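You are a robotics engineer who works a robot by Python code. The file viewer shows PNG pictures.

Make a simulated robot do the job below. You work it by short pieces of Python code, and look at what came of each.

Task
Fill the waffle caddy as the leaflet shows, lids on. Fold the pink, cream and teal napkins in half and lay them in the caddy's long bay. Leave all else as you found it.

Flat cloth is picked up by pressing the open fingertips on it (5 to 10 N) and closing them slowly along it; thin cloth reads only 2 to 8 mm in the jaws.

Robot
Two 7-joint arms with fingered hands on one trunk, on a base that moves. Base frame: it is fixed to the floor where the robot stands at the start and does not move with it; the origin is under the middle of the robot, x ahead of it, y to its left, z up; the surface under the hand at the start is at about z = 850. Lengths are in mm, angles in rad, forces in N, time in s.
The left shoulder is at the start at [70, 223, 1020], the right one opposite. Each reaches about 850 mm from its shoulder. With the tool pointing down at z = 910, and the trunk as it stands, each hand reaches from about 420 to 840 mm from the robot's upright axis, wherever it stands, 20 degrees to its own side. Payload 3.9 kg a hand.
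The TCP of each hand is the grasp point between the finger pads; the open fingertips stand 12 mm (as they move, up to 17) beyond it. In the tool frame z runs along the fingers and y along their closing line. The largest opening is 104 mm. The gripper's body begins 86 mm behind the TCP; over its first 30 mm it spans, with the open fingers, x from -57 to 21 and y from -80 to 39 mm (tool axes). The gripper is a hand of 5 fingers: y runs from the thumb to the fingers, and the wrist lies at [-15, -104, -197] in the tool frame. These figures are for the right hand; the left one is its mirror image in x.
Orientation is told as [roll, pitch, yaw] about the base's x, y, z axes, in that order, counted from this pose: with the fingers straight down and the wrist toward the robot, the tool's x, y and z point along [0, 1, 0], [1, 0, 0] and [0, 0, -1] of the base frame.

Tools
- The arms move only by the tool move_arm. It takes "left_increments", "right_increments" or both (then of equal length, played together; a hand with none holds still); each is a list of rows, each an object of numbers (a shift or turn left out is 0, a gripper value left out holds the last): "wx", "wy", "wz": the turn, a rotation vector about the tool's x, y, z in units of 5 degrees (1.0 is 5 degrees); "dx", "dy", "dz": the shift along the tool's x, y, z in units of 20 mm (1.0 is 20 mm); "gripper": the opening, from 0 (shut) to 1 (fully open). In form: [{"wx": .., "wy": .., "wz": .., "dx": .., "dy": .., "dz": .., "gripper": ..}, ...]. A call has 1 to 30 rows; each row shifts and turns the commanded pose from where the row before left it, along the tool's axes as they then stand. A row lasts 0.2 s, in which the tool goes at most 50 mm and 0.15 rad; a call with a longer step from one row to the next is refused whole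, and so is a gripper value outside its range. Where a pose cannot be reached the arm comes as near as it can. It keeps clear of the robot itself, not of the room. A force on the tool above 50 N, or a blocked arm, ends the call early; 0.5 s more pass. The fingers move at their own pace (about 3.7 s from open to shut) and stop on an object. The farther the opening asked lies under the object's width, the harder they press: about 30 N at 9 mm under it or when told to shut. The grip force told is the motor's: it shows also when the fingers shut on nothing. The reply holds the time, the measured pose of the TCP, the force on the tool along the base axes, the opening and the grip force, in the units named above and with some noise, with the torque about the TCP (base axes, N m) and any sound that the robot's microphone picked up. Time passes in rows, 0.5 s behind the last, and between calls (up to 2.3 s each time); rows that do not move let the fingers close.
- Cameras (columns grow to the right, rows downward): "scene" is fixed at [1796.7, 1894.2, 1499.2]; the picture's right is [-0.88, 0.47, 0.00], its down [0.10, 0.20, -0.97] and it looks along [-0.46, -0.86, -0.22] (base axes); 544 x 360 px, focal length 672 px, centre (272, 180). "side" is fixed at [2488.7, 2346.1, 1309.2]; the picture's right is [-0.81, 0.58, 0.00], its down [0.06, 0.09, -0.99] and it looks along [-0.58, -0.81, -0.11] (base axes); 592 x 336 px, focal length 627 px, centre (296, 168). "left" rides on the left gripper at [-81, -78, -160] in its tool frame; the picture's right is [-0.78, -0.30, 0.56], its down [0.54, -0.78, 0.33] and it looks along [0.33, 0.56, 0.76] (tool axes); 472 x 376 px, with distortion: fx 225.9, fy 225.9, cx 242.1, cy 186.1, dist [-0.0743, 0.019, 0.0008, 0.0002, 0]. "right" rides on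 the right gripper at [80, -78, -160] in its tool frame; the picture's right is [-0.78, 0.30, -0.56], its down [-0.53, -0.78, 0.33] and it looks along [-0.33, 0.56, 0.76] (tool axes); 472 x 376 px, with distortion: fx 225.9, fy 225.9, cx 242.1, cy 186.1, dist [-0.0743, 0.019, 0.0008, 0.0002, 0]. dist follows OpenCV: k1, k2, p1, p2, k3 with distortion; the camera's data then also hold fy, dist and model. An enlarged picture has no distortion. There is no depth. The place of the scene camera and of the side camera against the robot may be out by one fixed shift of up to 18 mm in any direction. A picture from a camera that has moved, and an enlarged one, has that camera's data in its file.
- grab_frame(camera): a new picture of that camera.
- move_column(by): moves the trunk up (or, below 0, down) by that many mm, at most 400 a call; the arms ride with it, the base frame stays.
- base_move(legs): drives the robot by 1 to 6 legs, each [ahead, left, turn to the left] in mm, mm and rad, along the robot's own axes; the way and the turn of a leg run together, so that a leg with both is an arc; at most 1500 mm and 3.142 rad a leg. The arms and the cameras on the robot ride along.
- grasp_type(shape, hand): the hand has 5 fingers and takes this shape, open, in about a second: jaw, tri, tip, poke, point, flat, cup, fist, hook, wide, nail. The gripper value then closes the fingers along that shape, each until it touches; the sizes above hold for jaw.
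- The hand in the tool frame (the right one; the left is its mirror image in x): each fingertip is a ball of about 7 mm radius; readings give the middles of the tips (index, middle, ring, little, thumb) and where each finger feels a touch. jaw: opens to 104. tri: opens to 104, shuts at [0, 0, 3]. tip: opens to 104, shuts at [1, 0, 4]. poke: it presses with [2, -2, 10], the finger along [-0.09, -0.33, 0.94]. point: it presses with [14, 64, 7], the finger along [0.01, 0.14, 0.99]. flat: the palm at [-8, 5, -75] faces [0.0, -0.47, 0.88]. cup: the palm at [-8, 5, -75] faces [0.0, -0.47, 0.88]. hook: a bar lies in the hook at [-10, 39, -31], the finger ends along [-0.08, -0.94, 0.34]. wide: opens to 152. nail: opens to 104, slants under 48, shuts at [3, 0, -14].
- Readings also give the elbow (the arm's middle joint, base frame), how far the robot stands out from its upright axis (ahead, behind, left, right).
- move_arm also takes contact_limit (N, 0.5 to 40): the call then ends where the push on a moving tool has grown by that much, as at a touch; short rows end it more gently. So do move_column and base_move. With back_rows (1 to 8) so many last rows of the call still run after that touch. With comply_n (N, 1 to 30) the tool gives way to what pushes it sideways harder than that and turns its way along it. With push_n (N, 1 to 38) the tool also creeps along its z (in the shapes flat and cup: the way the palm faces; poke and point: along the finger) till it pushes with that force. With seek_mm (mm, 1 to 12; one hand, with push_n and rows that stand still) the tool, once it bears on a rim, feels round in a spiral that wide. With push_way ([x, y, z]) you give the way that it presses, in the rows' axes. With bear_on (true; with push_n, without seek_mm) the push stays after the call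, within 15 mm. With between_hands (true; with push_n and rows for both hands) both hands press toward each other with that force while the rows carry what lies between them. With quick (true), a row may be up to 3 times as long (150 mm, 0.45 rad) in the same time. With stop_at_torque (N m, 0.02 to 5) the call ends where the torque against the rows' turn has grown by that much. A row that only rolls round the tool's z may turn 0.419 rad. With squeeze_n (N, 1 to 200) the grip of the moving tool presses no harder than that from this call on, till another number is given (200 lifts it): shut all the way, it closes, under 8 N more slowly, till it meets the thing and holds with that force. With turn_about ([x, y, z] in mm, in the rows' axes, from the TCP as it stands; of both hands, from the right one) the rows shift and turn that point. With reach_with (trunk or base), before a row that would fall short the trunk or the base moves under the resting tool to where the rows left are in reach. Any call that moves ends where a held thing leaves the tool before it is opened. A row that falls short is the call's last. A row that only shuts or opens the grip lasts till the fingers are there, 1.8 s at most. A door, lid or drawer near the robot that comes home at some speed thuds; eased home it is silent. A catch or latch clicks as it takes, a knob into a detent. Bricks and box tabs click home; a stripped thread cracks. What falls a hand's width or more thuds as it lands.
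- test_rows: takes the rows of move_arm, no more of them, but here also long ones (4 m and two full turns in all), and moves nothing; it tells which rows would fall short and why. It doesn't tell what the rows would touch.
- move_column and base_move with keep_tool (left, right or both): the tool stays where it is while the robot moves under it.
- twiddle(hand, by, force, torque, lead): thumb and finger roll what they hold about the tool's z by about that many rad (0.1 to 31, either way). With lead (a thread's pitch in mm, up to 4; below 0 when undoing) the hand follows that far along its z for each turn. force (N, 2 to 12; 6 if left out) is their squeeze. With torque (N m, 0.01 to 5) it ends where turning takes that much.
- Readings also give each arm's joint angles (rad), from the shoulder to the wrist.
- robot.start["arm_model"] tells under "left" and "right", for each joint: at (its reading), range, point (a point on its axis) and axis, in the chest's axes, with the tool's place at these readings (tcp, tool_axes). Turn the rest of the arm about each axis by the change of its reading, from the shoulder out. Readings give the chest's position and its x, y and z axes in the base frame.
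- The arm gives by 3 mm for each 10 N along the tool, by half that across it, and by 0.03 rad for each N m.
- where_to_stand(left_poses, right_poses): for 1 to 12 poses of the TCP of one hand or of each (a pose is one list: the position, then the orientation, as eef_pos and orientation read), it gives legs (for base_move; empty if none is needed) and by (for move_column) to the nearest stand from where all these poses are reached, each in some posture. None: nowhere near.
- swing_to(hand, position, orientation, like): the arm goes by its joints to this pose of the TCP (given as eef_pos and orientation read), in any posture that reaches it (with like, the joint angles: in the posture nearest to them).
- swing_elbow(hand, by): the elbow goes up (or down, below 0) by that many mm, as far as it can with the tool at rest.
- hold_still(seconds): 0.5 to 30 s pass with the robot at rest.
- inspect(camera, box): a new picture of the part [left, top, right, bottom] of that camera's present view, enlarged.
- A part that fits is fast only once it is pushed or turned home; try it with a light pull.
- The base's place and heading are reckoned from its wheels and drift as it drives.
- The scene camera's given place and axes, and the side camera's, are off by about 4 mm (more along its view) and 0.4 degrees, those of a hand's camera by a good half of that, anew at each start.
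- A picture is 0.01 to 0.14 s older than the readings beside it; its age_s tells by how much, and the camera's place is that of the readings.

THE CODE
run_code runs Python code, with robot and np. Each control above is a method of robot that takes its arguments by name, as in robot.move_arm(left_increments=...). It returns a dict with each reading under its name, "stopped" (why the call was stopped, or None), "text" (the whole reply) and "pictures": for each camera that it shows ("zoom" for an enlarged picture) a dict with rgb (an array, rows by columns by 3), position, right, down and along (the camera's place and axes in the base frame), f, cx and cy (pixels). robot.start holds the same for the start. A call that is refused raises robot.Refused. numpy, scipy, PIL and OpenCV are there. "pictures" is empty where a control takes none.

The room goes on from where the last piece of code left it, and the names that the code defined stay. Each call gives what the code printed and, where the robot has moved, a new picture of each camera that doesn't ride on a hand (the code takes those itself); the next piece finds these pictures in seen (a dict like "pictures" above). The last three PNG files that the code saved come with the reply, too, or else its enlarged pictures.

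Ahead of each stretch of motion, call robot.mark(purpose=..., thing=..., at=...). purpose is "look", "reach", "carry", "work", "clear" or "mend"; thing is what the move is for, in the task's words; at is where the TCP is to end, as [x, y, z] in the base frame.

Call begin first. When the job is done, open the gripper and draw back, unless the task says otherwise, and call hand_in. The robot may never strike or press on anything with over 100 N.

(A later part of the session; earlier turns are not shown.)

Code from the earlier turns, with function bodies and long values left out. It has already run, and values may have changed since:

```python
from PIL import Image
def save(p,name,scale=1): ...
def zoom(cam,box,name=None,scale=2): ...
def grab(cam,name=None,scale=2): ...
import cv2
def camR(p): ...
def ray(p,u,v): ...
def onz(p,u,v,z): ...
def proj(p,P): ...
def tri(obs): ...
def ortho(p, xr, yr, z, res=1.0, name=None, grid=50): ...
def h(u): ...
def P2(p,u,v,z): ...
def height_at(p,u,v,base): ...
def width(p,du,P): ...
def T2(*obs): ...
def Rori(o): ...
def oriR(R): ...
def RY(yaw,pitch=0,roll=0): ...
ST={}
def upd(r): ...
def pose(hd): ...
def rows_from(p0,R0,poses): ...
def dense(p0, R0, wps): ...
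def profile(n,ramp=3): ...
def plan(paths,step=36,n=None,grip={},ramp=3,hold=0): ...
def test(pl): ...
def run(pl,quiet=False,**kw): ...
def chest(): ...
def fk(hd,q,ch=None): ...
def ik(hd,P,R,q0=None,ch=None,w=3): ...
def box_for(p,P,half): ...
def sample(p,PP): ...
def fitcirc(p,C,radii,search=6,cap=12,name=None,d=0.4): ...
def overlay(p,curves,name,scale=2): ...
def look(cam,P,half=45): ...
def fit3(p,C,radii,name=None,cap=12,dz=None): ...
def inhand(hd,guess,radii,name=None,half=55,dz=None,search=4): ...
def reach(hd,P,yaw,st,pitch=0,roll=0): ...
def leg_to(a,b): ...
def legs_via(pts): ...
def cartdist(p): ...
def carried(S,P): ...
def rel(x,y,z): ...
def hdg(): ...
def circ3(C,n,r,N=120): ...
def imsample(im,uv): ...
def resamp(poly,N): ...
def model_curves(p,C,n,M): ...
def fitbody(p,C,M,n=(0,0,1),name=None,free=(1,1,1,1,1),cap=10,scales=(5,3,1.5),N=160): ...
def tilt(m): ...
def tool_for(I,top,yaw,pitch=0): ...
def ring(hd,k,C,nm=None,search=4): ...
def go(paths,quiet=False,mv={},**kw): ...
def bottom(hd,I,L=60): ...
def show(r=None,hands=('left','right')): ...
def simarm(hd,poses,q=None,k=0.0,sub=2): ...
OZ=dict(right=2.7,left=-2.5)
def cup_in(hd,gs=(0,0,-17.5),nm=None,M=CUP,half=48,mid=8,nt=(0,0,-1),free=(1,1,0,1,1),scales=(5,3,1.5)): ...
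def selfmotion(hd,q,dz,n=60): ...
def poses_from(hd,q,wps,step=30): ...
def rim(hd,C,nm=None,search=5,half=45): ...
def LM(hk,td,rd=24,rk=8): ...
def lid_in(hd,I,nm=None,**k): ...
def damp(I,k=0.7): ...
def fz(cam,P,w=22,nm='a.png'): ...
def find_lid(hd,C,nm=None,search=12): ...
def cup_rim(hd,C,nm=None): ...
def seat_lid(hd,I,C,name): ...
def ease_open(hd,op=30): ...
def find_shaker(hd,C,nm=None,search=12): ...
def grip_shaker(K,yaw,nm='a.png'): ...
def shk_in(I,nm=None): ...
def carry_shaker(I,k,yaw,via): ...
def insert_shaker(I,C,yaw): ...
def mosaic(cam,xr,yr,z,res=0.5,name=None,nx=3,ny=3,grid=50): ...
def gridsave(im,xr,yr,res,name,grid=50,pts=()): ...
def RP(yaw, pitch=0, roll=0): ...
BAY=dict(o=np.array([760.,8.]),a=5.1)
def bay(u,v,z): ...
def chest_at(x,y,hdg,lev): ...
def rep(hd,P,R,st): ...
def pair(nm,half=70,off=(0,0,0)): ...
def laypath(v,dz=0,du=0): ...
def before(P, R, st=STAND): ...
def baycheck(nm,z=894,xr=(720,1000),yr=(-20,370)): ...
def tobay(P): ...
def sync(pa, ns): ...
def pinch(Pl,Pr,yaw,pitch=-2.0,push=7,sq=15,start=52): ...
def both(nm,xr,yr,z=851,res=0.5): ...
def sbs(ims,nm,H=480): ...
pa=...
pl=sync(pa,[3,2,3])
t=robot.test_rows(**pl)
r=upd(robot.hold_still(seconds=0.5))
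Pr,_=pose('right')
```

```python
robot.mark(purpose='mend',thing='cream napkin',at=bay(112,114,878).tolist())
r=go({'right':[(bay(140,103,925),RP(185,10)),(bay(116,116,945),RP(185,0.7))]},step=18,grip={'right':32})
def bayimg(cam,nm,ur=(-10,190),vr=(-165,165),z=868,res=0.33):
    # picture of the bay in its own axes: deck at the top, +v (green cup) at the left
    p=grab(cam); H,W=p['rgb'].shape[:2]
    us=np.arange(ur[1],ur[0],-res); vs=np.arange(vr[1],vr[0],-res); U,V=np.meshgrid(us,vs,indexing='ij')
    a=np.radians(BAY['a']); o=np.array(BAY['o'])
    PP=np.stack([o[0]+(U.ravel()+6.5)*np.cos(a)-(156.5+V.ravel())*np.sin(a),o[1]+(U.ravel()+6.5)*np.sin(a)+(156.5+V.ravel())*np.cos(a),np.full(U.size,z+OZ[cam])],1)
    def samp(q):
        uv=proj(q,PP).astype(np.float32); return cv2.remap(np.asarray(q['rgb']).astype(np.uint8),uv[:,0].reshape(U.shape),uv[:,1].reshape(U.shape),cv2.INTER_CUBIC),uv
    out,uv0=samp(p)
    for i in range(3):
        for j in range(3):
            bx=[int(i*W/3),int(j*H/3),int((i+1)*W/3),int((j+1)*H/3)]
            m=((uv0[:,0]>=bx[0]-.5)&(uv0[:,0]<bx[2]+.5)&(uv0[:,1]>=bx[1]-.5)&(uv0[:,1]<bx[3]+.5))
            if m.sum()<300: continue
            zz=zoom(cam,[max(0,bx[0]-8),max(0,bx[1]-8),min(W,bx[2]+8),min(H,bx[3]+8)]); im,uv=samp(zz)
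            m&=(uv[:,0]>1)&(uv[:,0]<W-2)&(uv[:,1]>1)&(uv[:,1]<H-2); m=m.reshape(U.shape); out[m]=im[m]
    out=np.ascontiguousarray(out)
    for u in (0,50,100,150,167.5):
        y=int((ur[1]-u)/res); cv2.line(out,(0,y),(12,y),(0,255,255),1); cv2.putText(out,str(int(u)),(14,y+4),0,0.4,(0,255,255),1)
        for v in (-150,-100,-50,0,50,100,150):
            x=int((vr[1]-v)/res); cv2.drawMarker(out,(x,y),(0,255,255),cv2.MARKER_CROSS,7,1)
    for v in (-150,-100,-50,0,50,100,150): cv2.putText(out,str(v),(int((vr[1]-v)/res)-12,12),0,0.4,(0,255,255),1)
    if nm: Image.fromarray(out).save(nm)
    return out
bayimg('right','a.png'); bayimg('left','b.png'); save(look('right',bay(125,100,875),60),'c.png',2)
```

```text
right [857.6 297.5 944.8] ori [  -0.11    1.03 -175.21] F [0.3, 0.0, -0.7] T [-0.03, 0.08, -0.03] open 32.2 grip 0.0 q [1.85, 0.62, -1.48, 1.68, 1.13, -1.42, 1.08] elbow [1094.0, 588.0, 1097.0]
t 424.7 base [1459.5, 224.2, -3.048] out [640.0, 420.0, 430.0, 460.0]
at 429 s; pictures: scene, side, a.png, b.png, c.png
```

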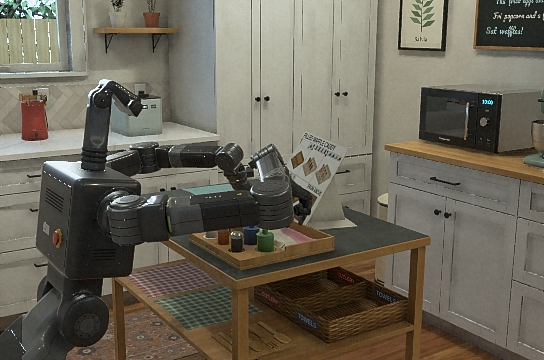

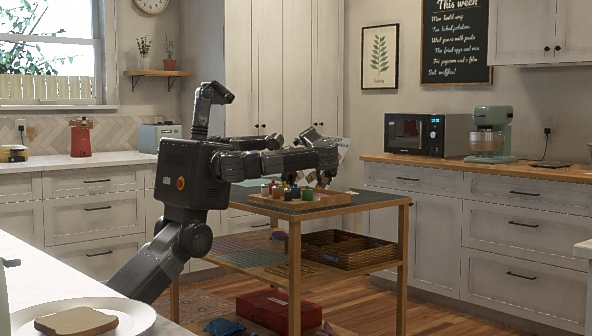

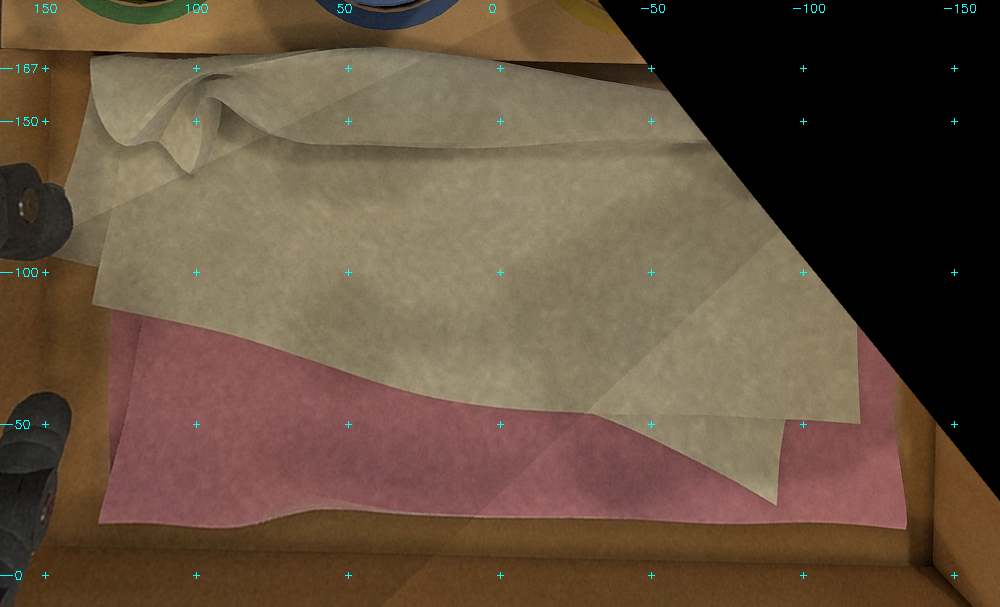

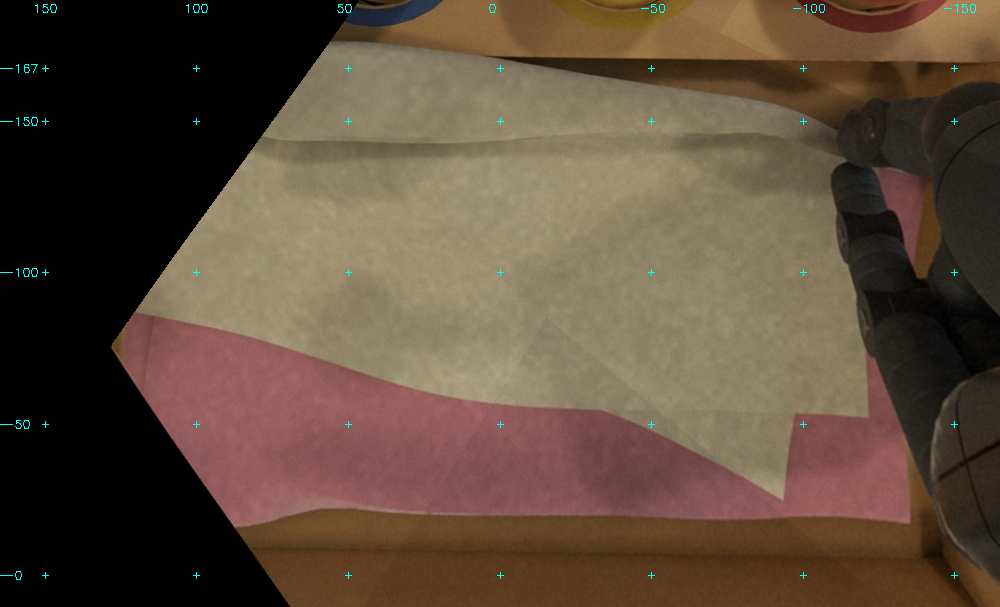

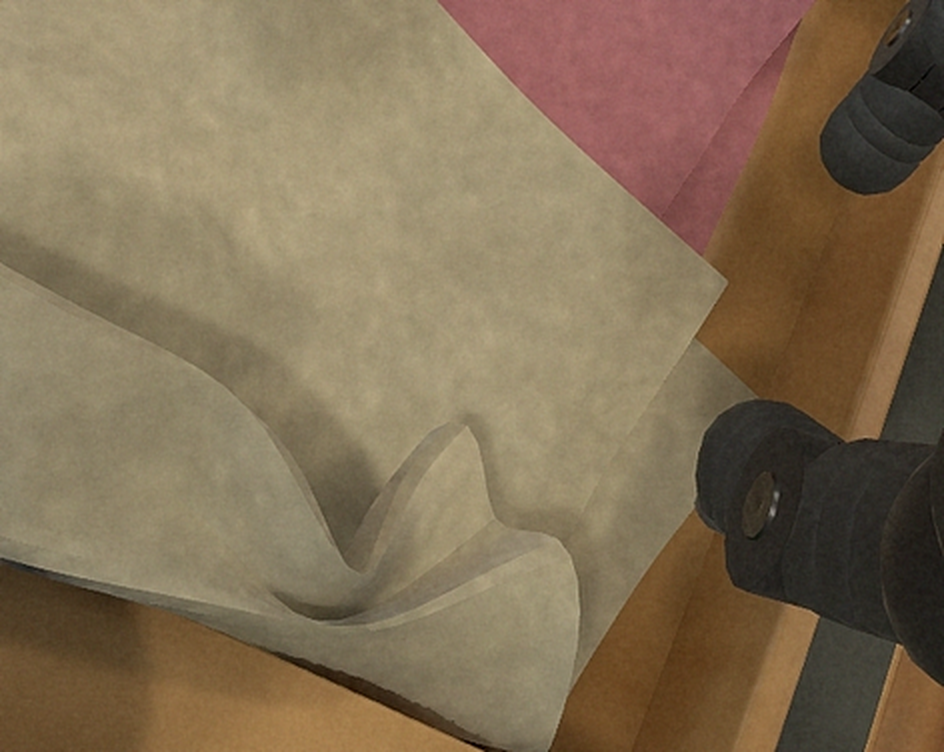

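```python
T0=ST['right_ft_torque']; R_=RP(181,0.8)
r=go({'right':[(bay(111,111,905),R_),(bay(111,111,883),R_)]},step=16,grip={'right':30},quiet=True); show(r,['right']); T0=np.array(ST['right_ft_torque'])
r=upd(robot.move_arm(right_increments=[dict()]*7,push_n=6)); show(r,['right']); print(ST['right_fingertips'],np.array(ST['right_ft_torque'])-T0)
save(look('right',bay(111,105,875),55),'a.png',2)
```

```text
right [853.4 291.1 883.2] ori [  -0.11    0.92 -178.82] F [0.1, 0.1, -0.6] T [-0.03, 0.05, -0.01] open 31.2 grip 0.2 q [1.75, 0.6, -1.54, 1.69, 1.01, -1.37, 1.21] elbow [1089.0, 581.0, 1070.0]
t 433.2 base [1459.5, 224.2, -3.048] out [650.0, 420.0, 430.0, 460.0]
   right_mean force : [0.41, 0.23, 3.76]
right [853.3 290.7 875.6] ori [   0.11    0.57 -178.82] F [0.6, 0.1, 8.1] T [-0.04, 0.06, 0.04] open 24.7 grip 0.0 q [1.74, 0.6, -1.54, 1.69, 0.99, -1.36, 1.22] elbow [1089.0, 581.0, 1065.0]
t 435.2 base [1459.5, 224.2, -3.048] out [640.0, 420.0, 430.0, 460.0]
[[-0.6, 21.0, 4.3], [-8.8, -4.3, -47.2], [-25.5, -7.1, -54.8], [-36.3, -7.7, -61.3], [-0.9, -23.7, 3.2]] [-0.01  0.01  0.05]
at 436 s; pictures: scene, side, a.png
```

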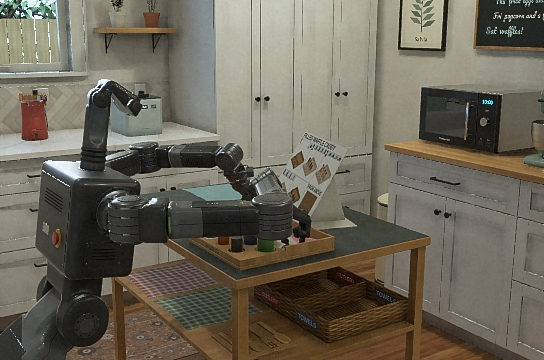

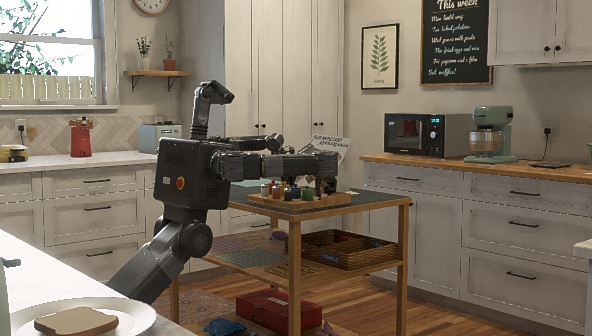

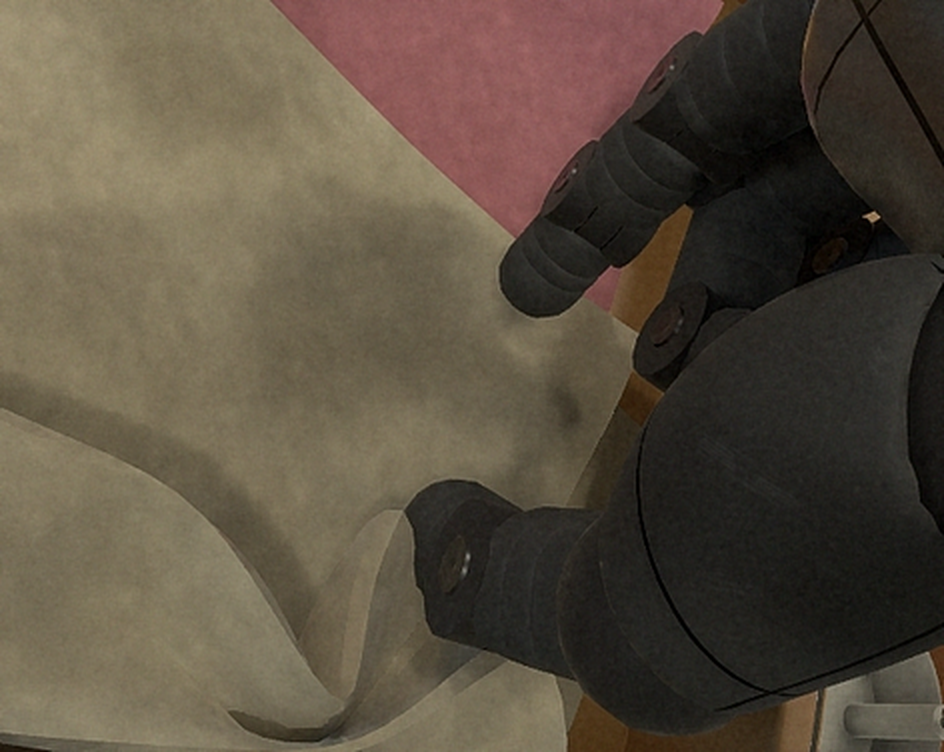

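```python
rows=[dict(gripper=g/104.) for g in (26,22,18,14,10,5,0)]+[dict(),dict()]
r=upd(robot.move_arm(right_increments=rows,push_n=6,squeeze_n=10)); show(r,['right']); print(ST['right_fingertips'])
save(look('right',bay(111,100,875),55),'a.png',2); bayimg('left','b.png'); fz('side',bay(120,110,890),18,'c.png')
```

```text
right_mean force : [0.93, 0.57, 5.58]
right [853.5 291.2 873.9] ori [   0.11    0.52 -178.88] F [0.9, 0.9, 5.9] T [-0.06, 0.07, -0.01] open 12.5 grip 10.1 q [1.73, 0.6, -1.54, 1.69, 0.99, -1.36, 1.23] elbow [1089.0, 581.0, 1064.0]
t 441.1 base [1459.5, 224.2, -3.048] out [640.0, 420.0, 430.0, 460.0]
[[1.6, 7.6, 2.2], [-7.2, -2.7, -58.1], [-24.9, -4.8, -65.9], [-37.5, -6.1, -69.1], [1.7, -7.0, 1.0]]
at 442 s; pictures: scene, side, a.png, b.png, c.png
```

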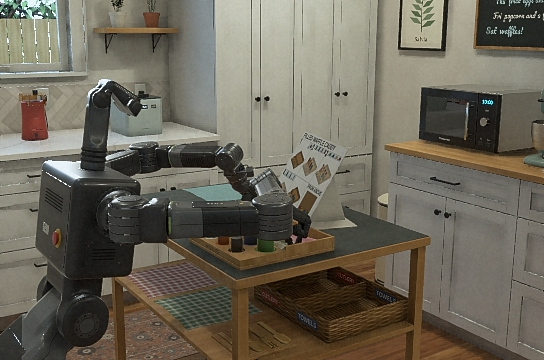

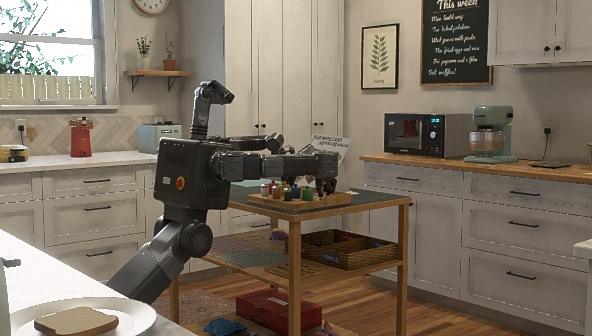

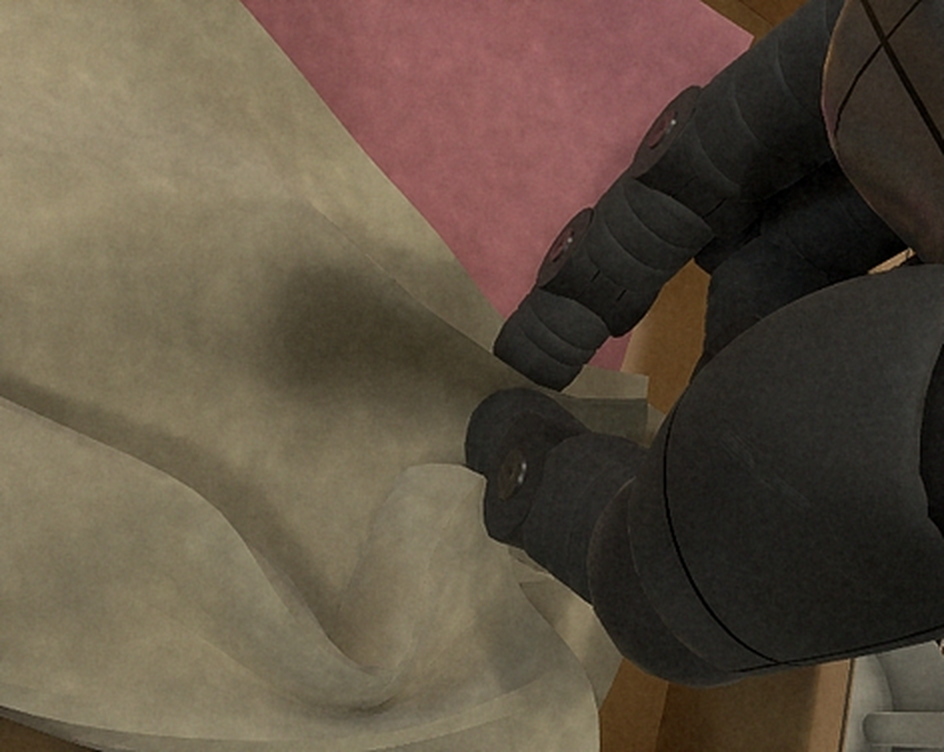

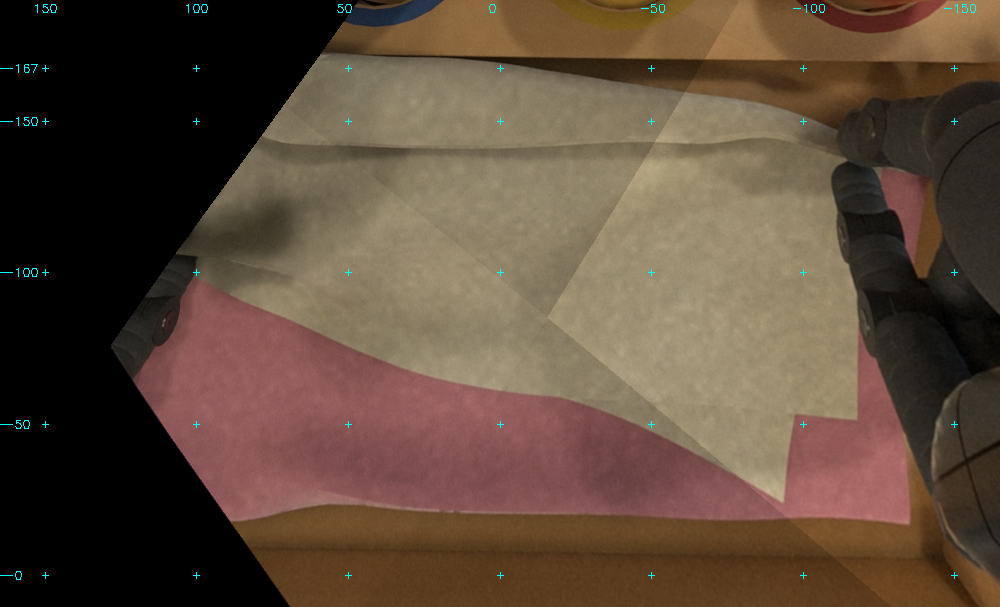

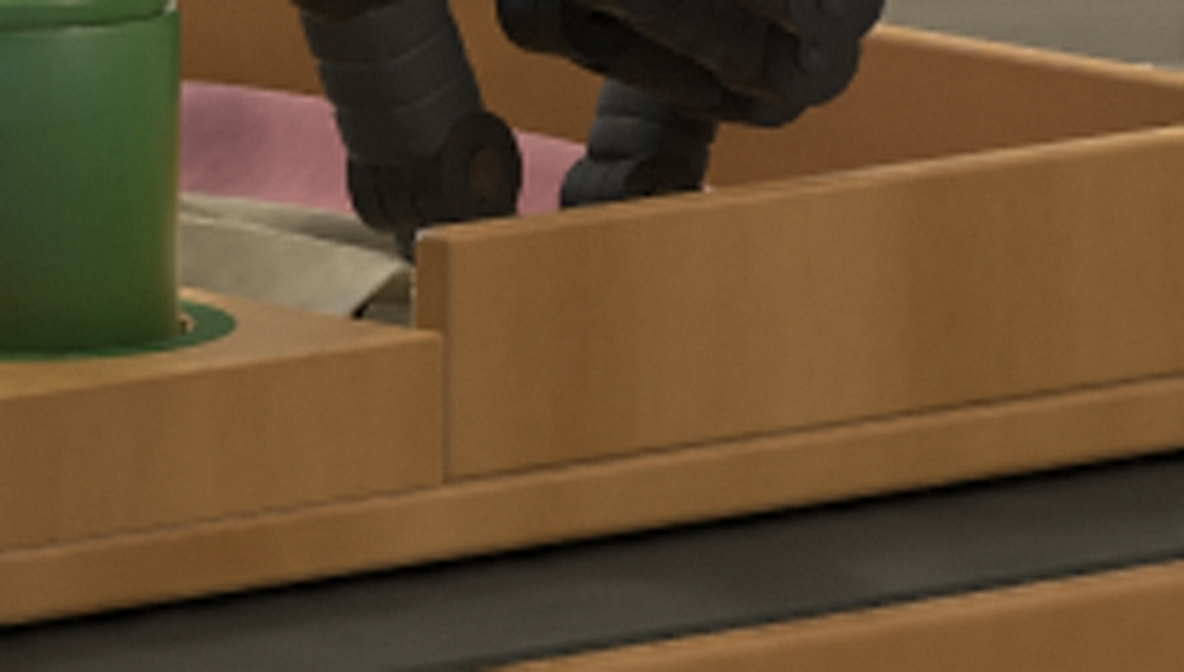

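```python
r=go({'right':[(bay(108,111,909),RP(183,0))]},step=8); print(ST['right_fingertips'])
save(look('right',bay(111,100,885),60),'a.png',2); fz('scene',bay(110,110,895),22,'b.png'); fz('side',bay(110,110,895),18,'c.png')
```

```text
right [850.2 291.  905.1] ori [   0.      0.4  -177.22] F [0.3, 0.2, -0.8] T [-0.06, 0.07, 0.0] open 12.5 grip 9.3 q [1.77, 0.6, -1.5, 1.68, 1.04, -1.39, 1.16] elbow [1090.0, 581.0, 1077.0]
t 443.8 base [1459.5, 224.2, -3.048] out [640.0, 420.0, 430.0, 460.0]
[[1.6, 7.6, 2.2], [-7.2, -2.7, -58.1], [-24.9, -4.8, -65.9], [-37.5, -6.1, -69.1], [1.7, -7.0, 1.0]]
at 446 s; pictures: scene, side, a.png, b.png, c.png
```

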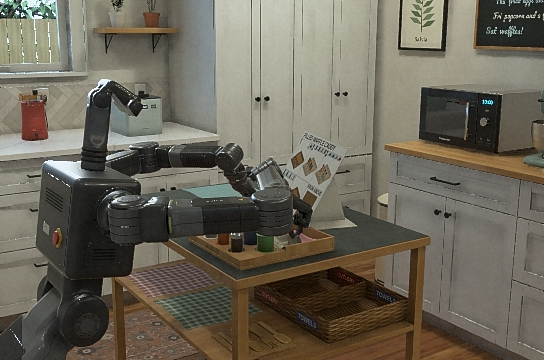

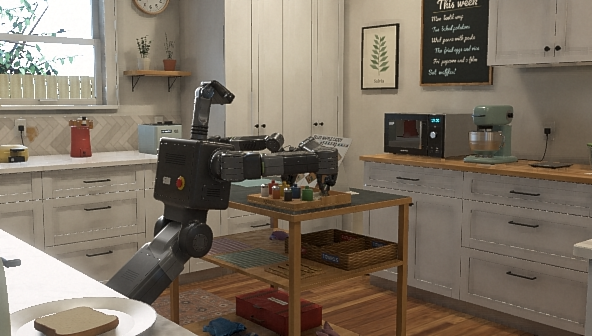

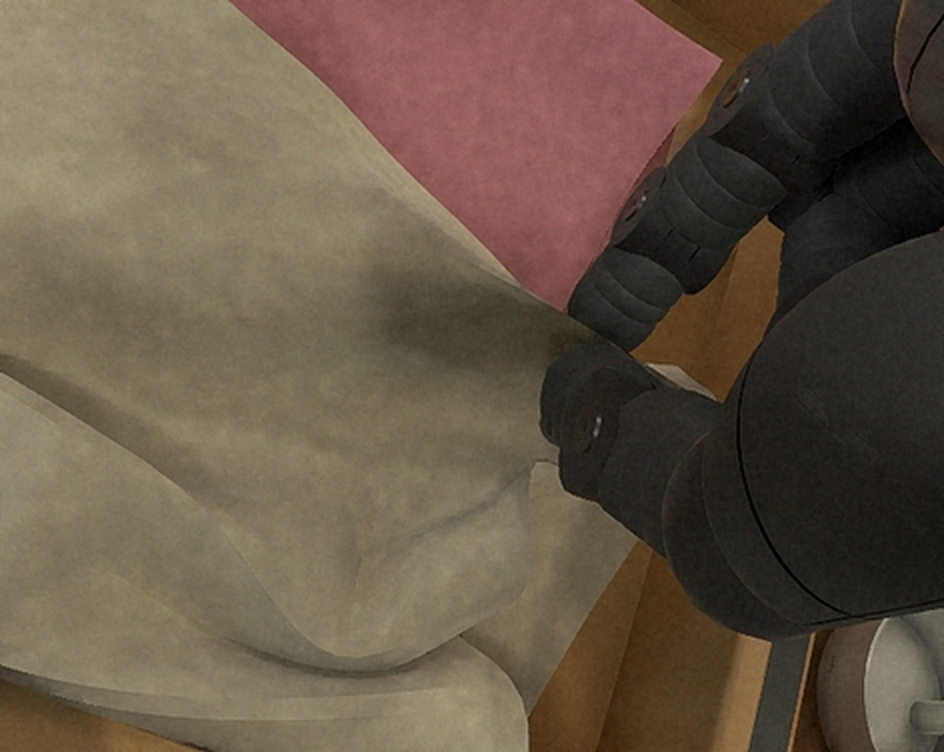

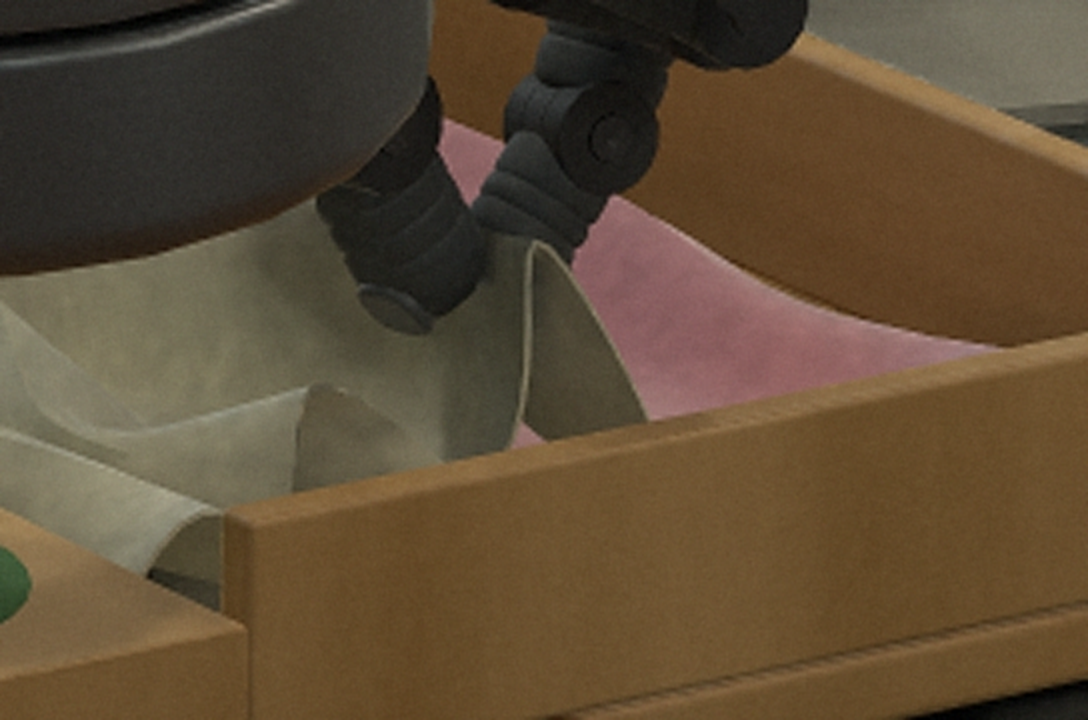

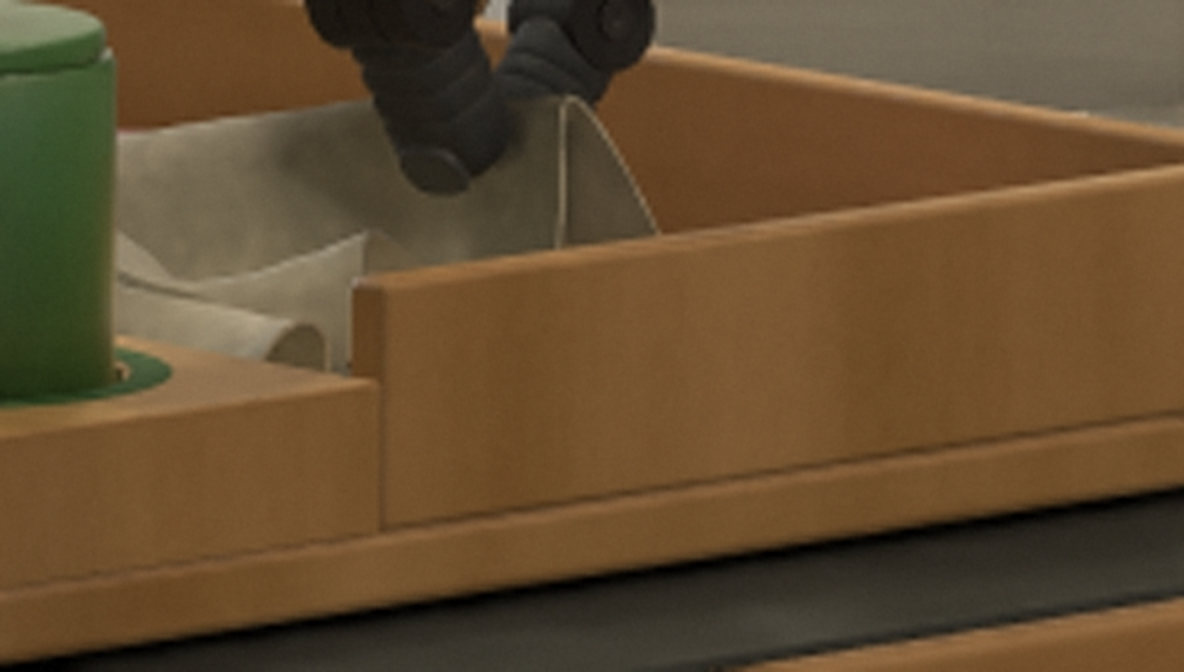

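```python
R_=RP(183,0.8)
pa={'left':[(bay(138,-108,892),RP(185,15),30),(bay(137,-108,894),RP(185,14),30),(bay(122,-104,922),RP(184,9),30),(bay(84,-98,915),RP(183,2),30),(bay(78,-97,885),R_,30)]}
pl=sync(pa,[2,2,2,2,3]); t=robot.test_rows(**pl); print(t['text'][:30])
if 'every row is in reach' in t['text']:
    r=run(pl); T0=np.array(ST['left_ft_torque']); print(ST['left_fingertips'])
    save(look('left',bay(85,-95,875),60),'a.png',2); bayimg('right','b.png')
```

```text
every row is in reach
left fin
left [839.1  81.1 884.4] ori [   0.17    1.09 -177.22] F [-0.4, 0.1, 0.2] T [-0.02, -0.06, 0.01] open 28.1 grip 0.1 q [1.78, 0.46, -1.57, 1.49, 1.08, -1.26, 1.06] elbow [1139.0, -160.0, 1078.0]
t 450.8 base [1459.5, 224.2, -3.048] out [680.0, 420.0, 420.0, 460.0]
[[0.3, 22.1, 3.7], [8.0, -4.4, -46.7], [24.1, -6.7, -54.8], [37.1, -8.7, -61.7], [0.1, -23.5, 2.5]]
at 451 s; pictures: scene, side, a.png, b.png
```

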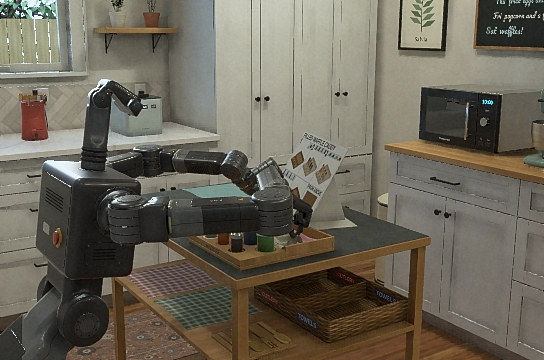

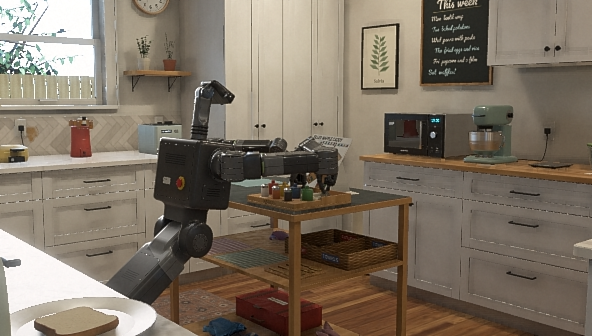

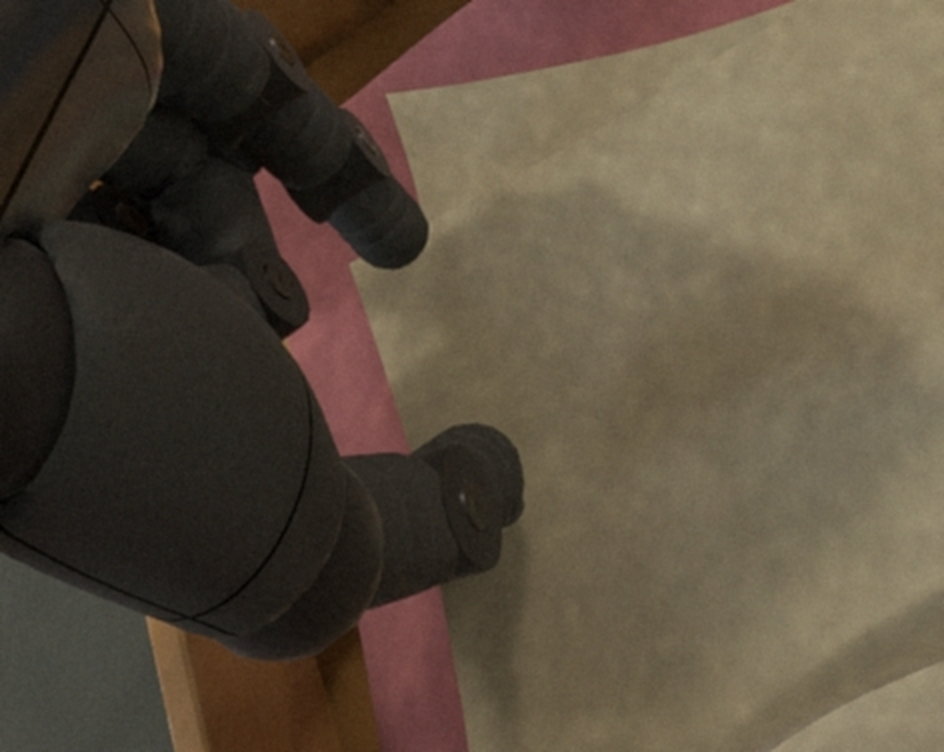

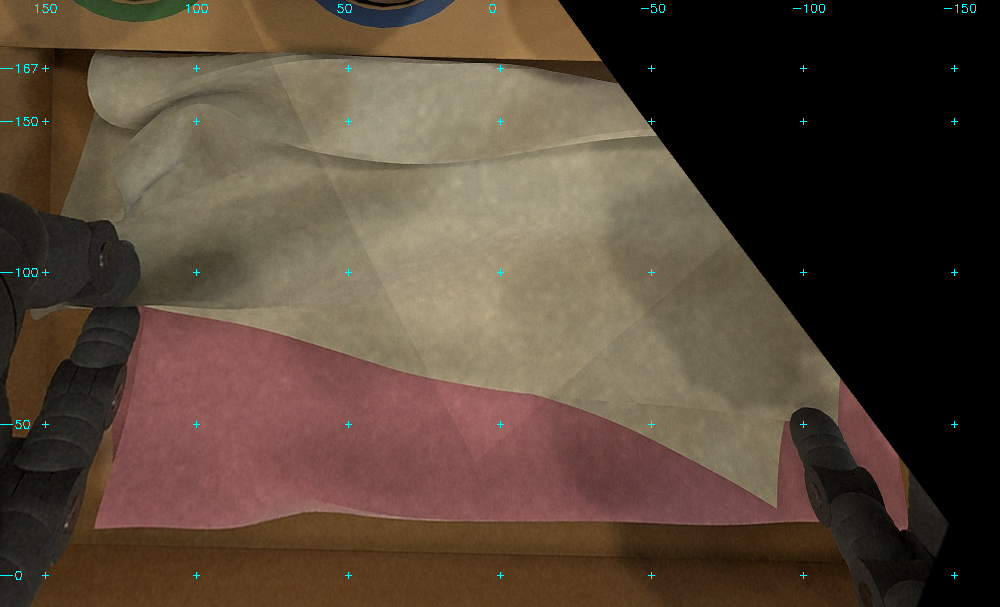

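```python
pl=plan({'left':[(bay(79,-95,880),R_)]},n=1)
r=upd(robot.move_arm(left_increments=pl['left_increments']+[dict()]*6,push_n=6)); show(r,['left']); dT=np.array(ST['left_ft_torque'])-T0; print(ST['left_fingertips'],dT)
if abs(dT[1])<0.07 and ST['left_force'][2]>3:
    rows=[dict(gripper=g/104.) for g in (26,22,18,14,10,5,0)]+[dict(),dict()]
    r=upd(robot.move_arm(left_increments=rows,push_n=6,squeeze_n=10)); show(r,['left']); print(ST['left_fingertips'])
save(look('left',bay(80,-90,875),55),'a.png',2); bayimg('right','b.png'); fz('scene',bay(80,-95,885),22,'c.png')
```

```text
left_mean force : [-0.32, -0.28, 4.33]
left [839.   83.7 875.7] ori [  -0.11    0.52 -176.59] F [0.1, -1.0, 6.3] T [-0.05, -0.03, 0.02] open 31.2 grip 0.0 q [1.76, 0.46, -1.58, 1.5, 1.04, -1.25, 1.09] elbow [1138.0, -159.0, 1072.0]
t 452.5 base [1459.5, 224.1, -3.048] out [680.0, 420.0, 420.0, 460.0]
[[0.3, 22.1, 3.7], [8.0, -4.4, -46.7], [24.1, -6.7, -54.8], [37.1, -8.7, -61.7], [-0.3, -23.8, 2.7]] [-0.03  0.03  0.01]
   left_mean force : [-0.27, 0.24, 5.48]
left [839.5  84.7 874.3] ori [  -0.11    0.57 -176.7 ] F [-0.5, 0.4, 5.4] T [-0.03, -0.06, 0.01] open 9.1 grip 9.7 q [1.75, 0.46, -1.58, 1.5, 1.04, -1.25, 1.1] elbow [1138.0, -159.0, 1071.0]
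t 455.9 base [1459.5, 224.2, -3.048] out [670.0, 420.0, 420.0, 460.0]
[[-0.8, 7.2, 1.5], [8.6, -1.7, -58.8], [25.4, -6.1, -65.5], [37.5, -6.2, -69.4], [0.4, -7.2, 2.2]]
at 456 s; pictures: scene, side, a.png, b.png, c.png
```

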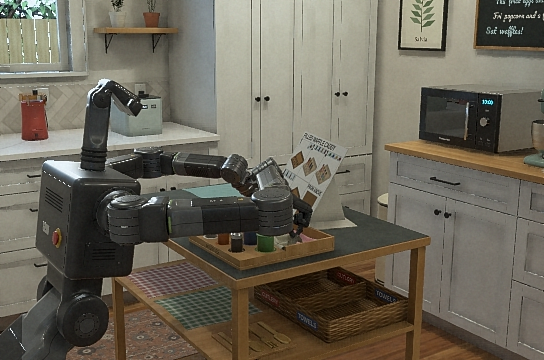

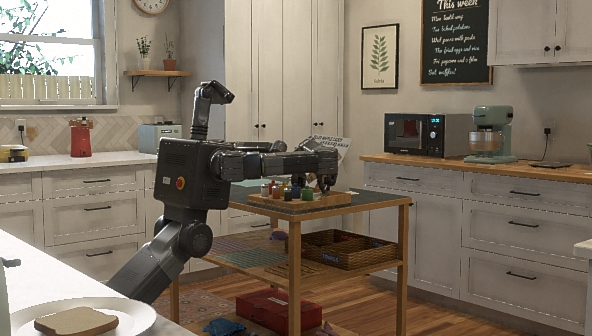

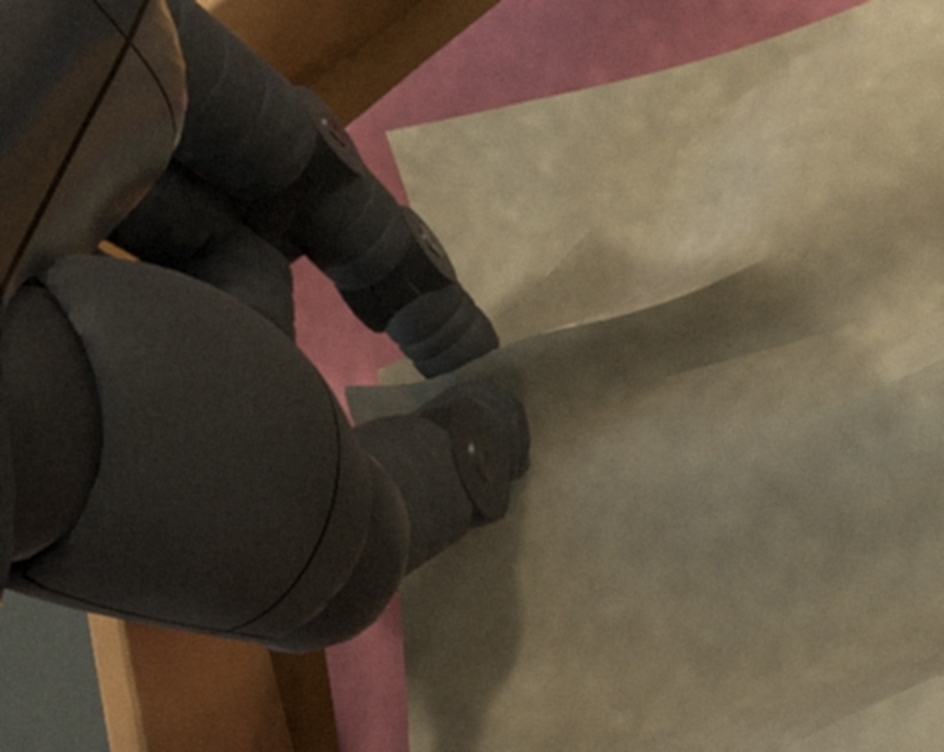

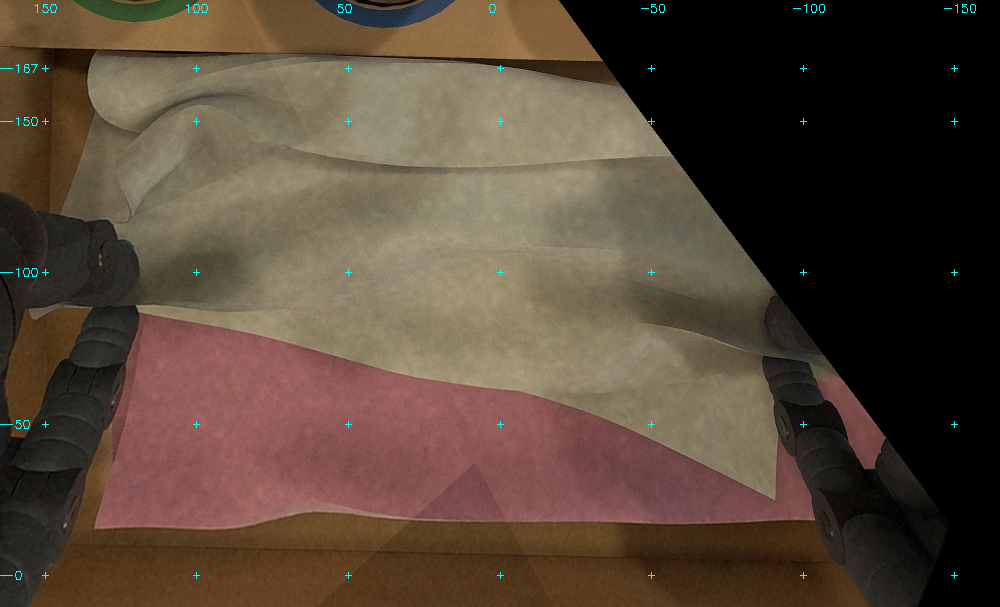

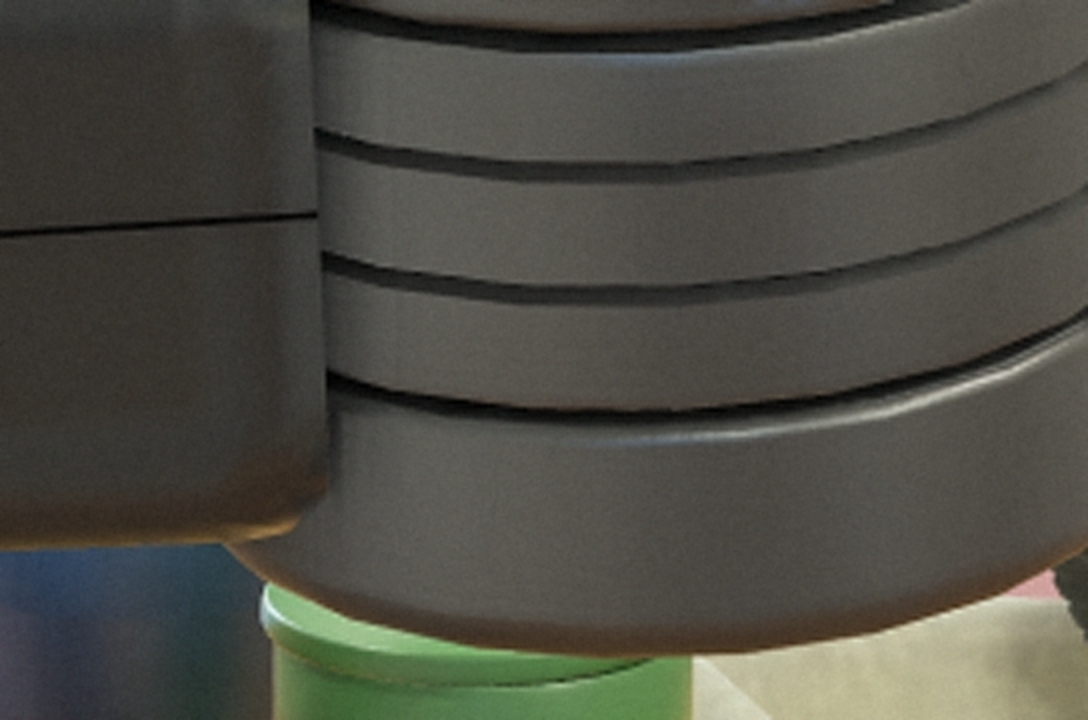

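```python
def two(w,vl=-108,vr=108):
    return {'left':[(bay(x[0],vl,862+x[1]),RP(185,x[2] if len(x)>2 else 0)) for x in w],'right':[(bay(x[0],vr,862+x[1]),RP(185,x[2] if len(x)>2 else 0)) for x in w]}
pa=two([(100,70),(100,180),(80,275),(25,262),(60,215),(110,170),(135,135),(120,105),(80,70),(45,30)])
pl=sync(pa,[3]*10); print(robot.test_rows(**pl)['text'][:900])
for hd in pa:
    o=simarm(hd,plan.last[hd])
    for i in range(2,30,3): print(hd,plan.last[hd][i][0].round(),o[i][0].round(2),o[i][1][3].round(), np.linalg.norm(fk(hd,o[i][0])[0]-plan.last[hd][i][0]).round(1))
```

```text
every row is in reach
left fingertips at the last pose, as now bent (base frame): [[800.0, 68.0, 886.0], [810.0, 59.0, 947.0], [815.0, 43.0, 953.0], [816.0, 31.0, 958.0], [814.0, 68.0, 886.0]]
right fingertips at the last pose, as now bent (base frame): [[779.0, 281.0, 890.0], [790.0, 291.0, 950.0], [790.0, 308.0, 958.0], [790.0, 320.0, 962.0], [794.0, 283.0, 891.0]]
left [862.  73. 932.] [ 1.85  0.51 -1.54  1.59  1.11 -1.36  1.12] [1147. -175. 1098.] 0.0
left [ 862.   73. 1042.] [ 2.02  0.46 -1.45  1.46  1.26 -1.5   0.98] [1150. -158. 1151.] 0.0
left [ 842.   71. 1137.] [ 2.16  0.32 -1.39  1.12  1.34 -1.58  0.77] [1149. -116. 1198.] 0.0
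left [ 787.   66. 1124.] [ 2.12  0.18 -1.41  0.79  1.32 -1.48  0.6 ] [1132.  -73. 1191.] 0.0
left [ 822.   69. 1077.] [ 2.06  0.35 -1.43  1.18  1.29 -1.48  0.82] [1139. -125. 1167.] 0.0
left [ 872.   73. 1032.] [ 2.01  0.48 -1.45  1.52  1.25 -1.5   1.02] [1153. -165. 1147.] 0.0
left [897.  76. 997.] [ 1.96  0.54 -1.48  1.68  1.21 -1.49  1.13] [1159. -182. 1132.] 0.0
left [882.  74. 967.] [ 1.91  0.53 -1.51  1.65  1.16 -1.43  1.13] [1154. -180. 1117.] 0.0
left [842.  71. 932.] [ 1.85  0.48 -1.54  1.5   1.11 -1.33  1.06] [1142. -165. 1098.] 0.0
left [807.  68. 892.] [ 1.78  0.42 -1.57  1.34  1.08 -1.23  1.  ] [1131. -148. 1077.] 0.0
right [843. 288. 932.] [ 1.81  0.58 -1.48  1.63  1.09 -1.38  1.07] [1088.  576. 1088.] 0.0
right [ 843.  288. 1042.] [ 1.98  0.52 -1.39  1.49  1.24 -1.52  0.95] [1090.  559. 1141.] 0.0
right [ 823.  286. 1137.] [ 2.13  0.38 -1.35  1.16  1.31 -1.6   0.75] [1093.  517. 1190.] 0.0
right [ 768.  281. 1124.] [ 2.1   0.25 -1.37  0.84  1.29 -1.5   0.58] [1082.  474. 1185.] 0.0
right [ 803.  284. 1077.] [ 2.03  0.41 -1.38  1.22  1.26 -1.51  0.79] [1083.  525. 1159.] 0.0
right [ 853.  289. 1032.] [ 1.97  0.55 -1.4   1.55  1.23 -1.52  0.99] [1092.  567. 1136.] 0.0
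right [877. 291. 997.] [ 1.92  0.61 -1.42  1.71  1.19 -1.51  1.09] [1096.  585. 1120.] 0.0
right [862. 289. 967.] [ 1.87  0.6  -1.45  1.68  1.14 -1.45  1.09] [1092.  582. 1105.] 0.0
right [823. 286. 932.] [ 1.81  0.55 -1.48  1.53  1.09 -1.35  1.02] [1083.  566. 1088.] 0.0
right [788. 283. 892.] [ 1.74  0.49 -1.51  1.38  1.05 -1.24  0.96] [1075.  547. 1068.] 0.0
at 456 s; pictures: scene, side
```

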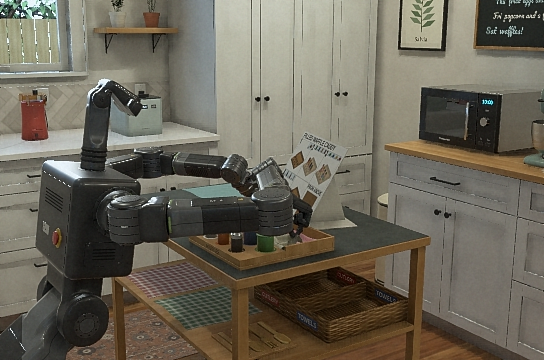

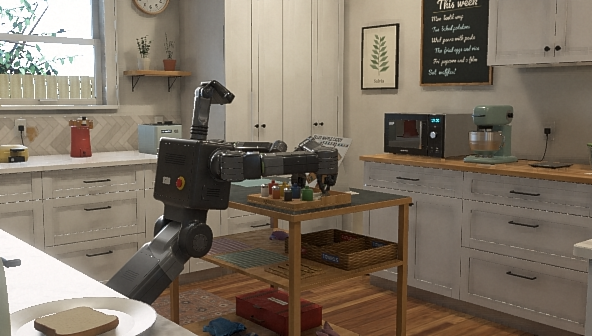

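```python
pa={'left':[(bay(82,-97,905),RP(184,0)),(bay(95,-104,965),RP(185,0)),(bay(92,-108,1060),RP(185,0)),(bay(55,-108,1142),RP(185,0))],
    'right':[(bay(106,111,915),RP(184,0)),(bay(100,108,966),RP(185,0)),(bay(92,107,1060),RP(185,0)),(bay(55,107,1142),RP(185,0))]}
pl=sync(pa,[3,4,5,5]); t=robot.test_rows(**pl); print(t['text'][:30])
if 'every row is in reach' in t['text']:
    r=run(pl); print(ST['left_fingertips'],ST['right_fingertips'])
    pair('a.png',130,(0,0,60)); fz('scene',bay(55,0,1010),75,'b.png'); fz('side',bay(55,0,1010),62,'c.png')
```

```text
every row is in reach
left fin
left [ 816.7   67.7 1138.9] ori [   0.      0.11 -175.1 ] F [-0.3, 0.1, -0.1] T [-0.01, -0.05, -0.01] open 8.6 grip 10.6 q [2.15, 0.26, -1.38, 0.97, 1.32, -1.56, 0.68] elbow [1143.0, -96.0, 1197.0]
right [ 798.5  281.9 1141.8] ori [  -0.11    0.11 -174.58] F [0.4, 0.3, -1.1] T [-0.09, 0.12, 0.0] open 12.0 grip 9.9 q [2.14, 0.31, -1.34, 1.0, 1.3, -1.58, 0.66] elbow [1090.0, 495.0, 1193.0]
t 460.0 base [1459.5, 224.2, -3.048] out [700.0, 420.0, 360.0, 380.0]
[[-2.6, 7.8, 2.3], [8.6, -1.7, -58.8], [24.4, -4.7, -64.6], [37.2, -5.0, -70.3], [0.1, -6.4, 1.5]] [[1.0, 7.6, 2.7], [-7.2, -2.7, -58.1], [-25.1, -4.4, -65.7], [-37.5, -6.1, -69.1], [-0.2, -6.9, 0.9]]
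at 462 s; pictures: scene, side, a.png, b.png, c.png
```

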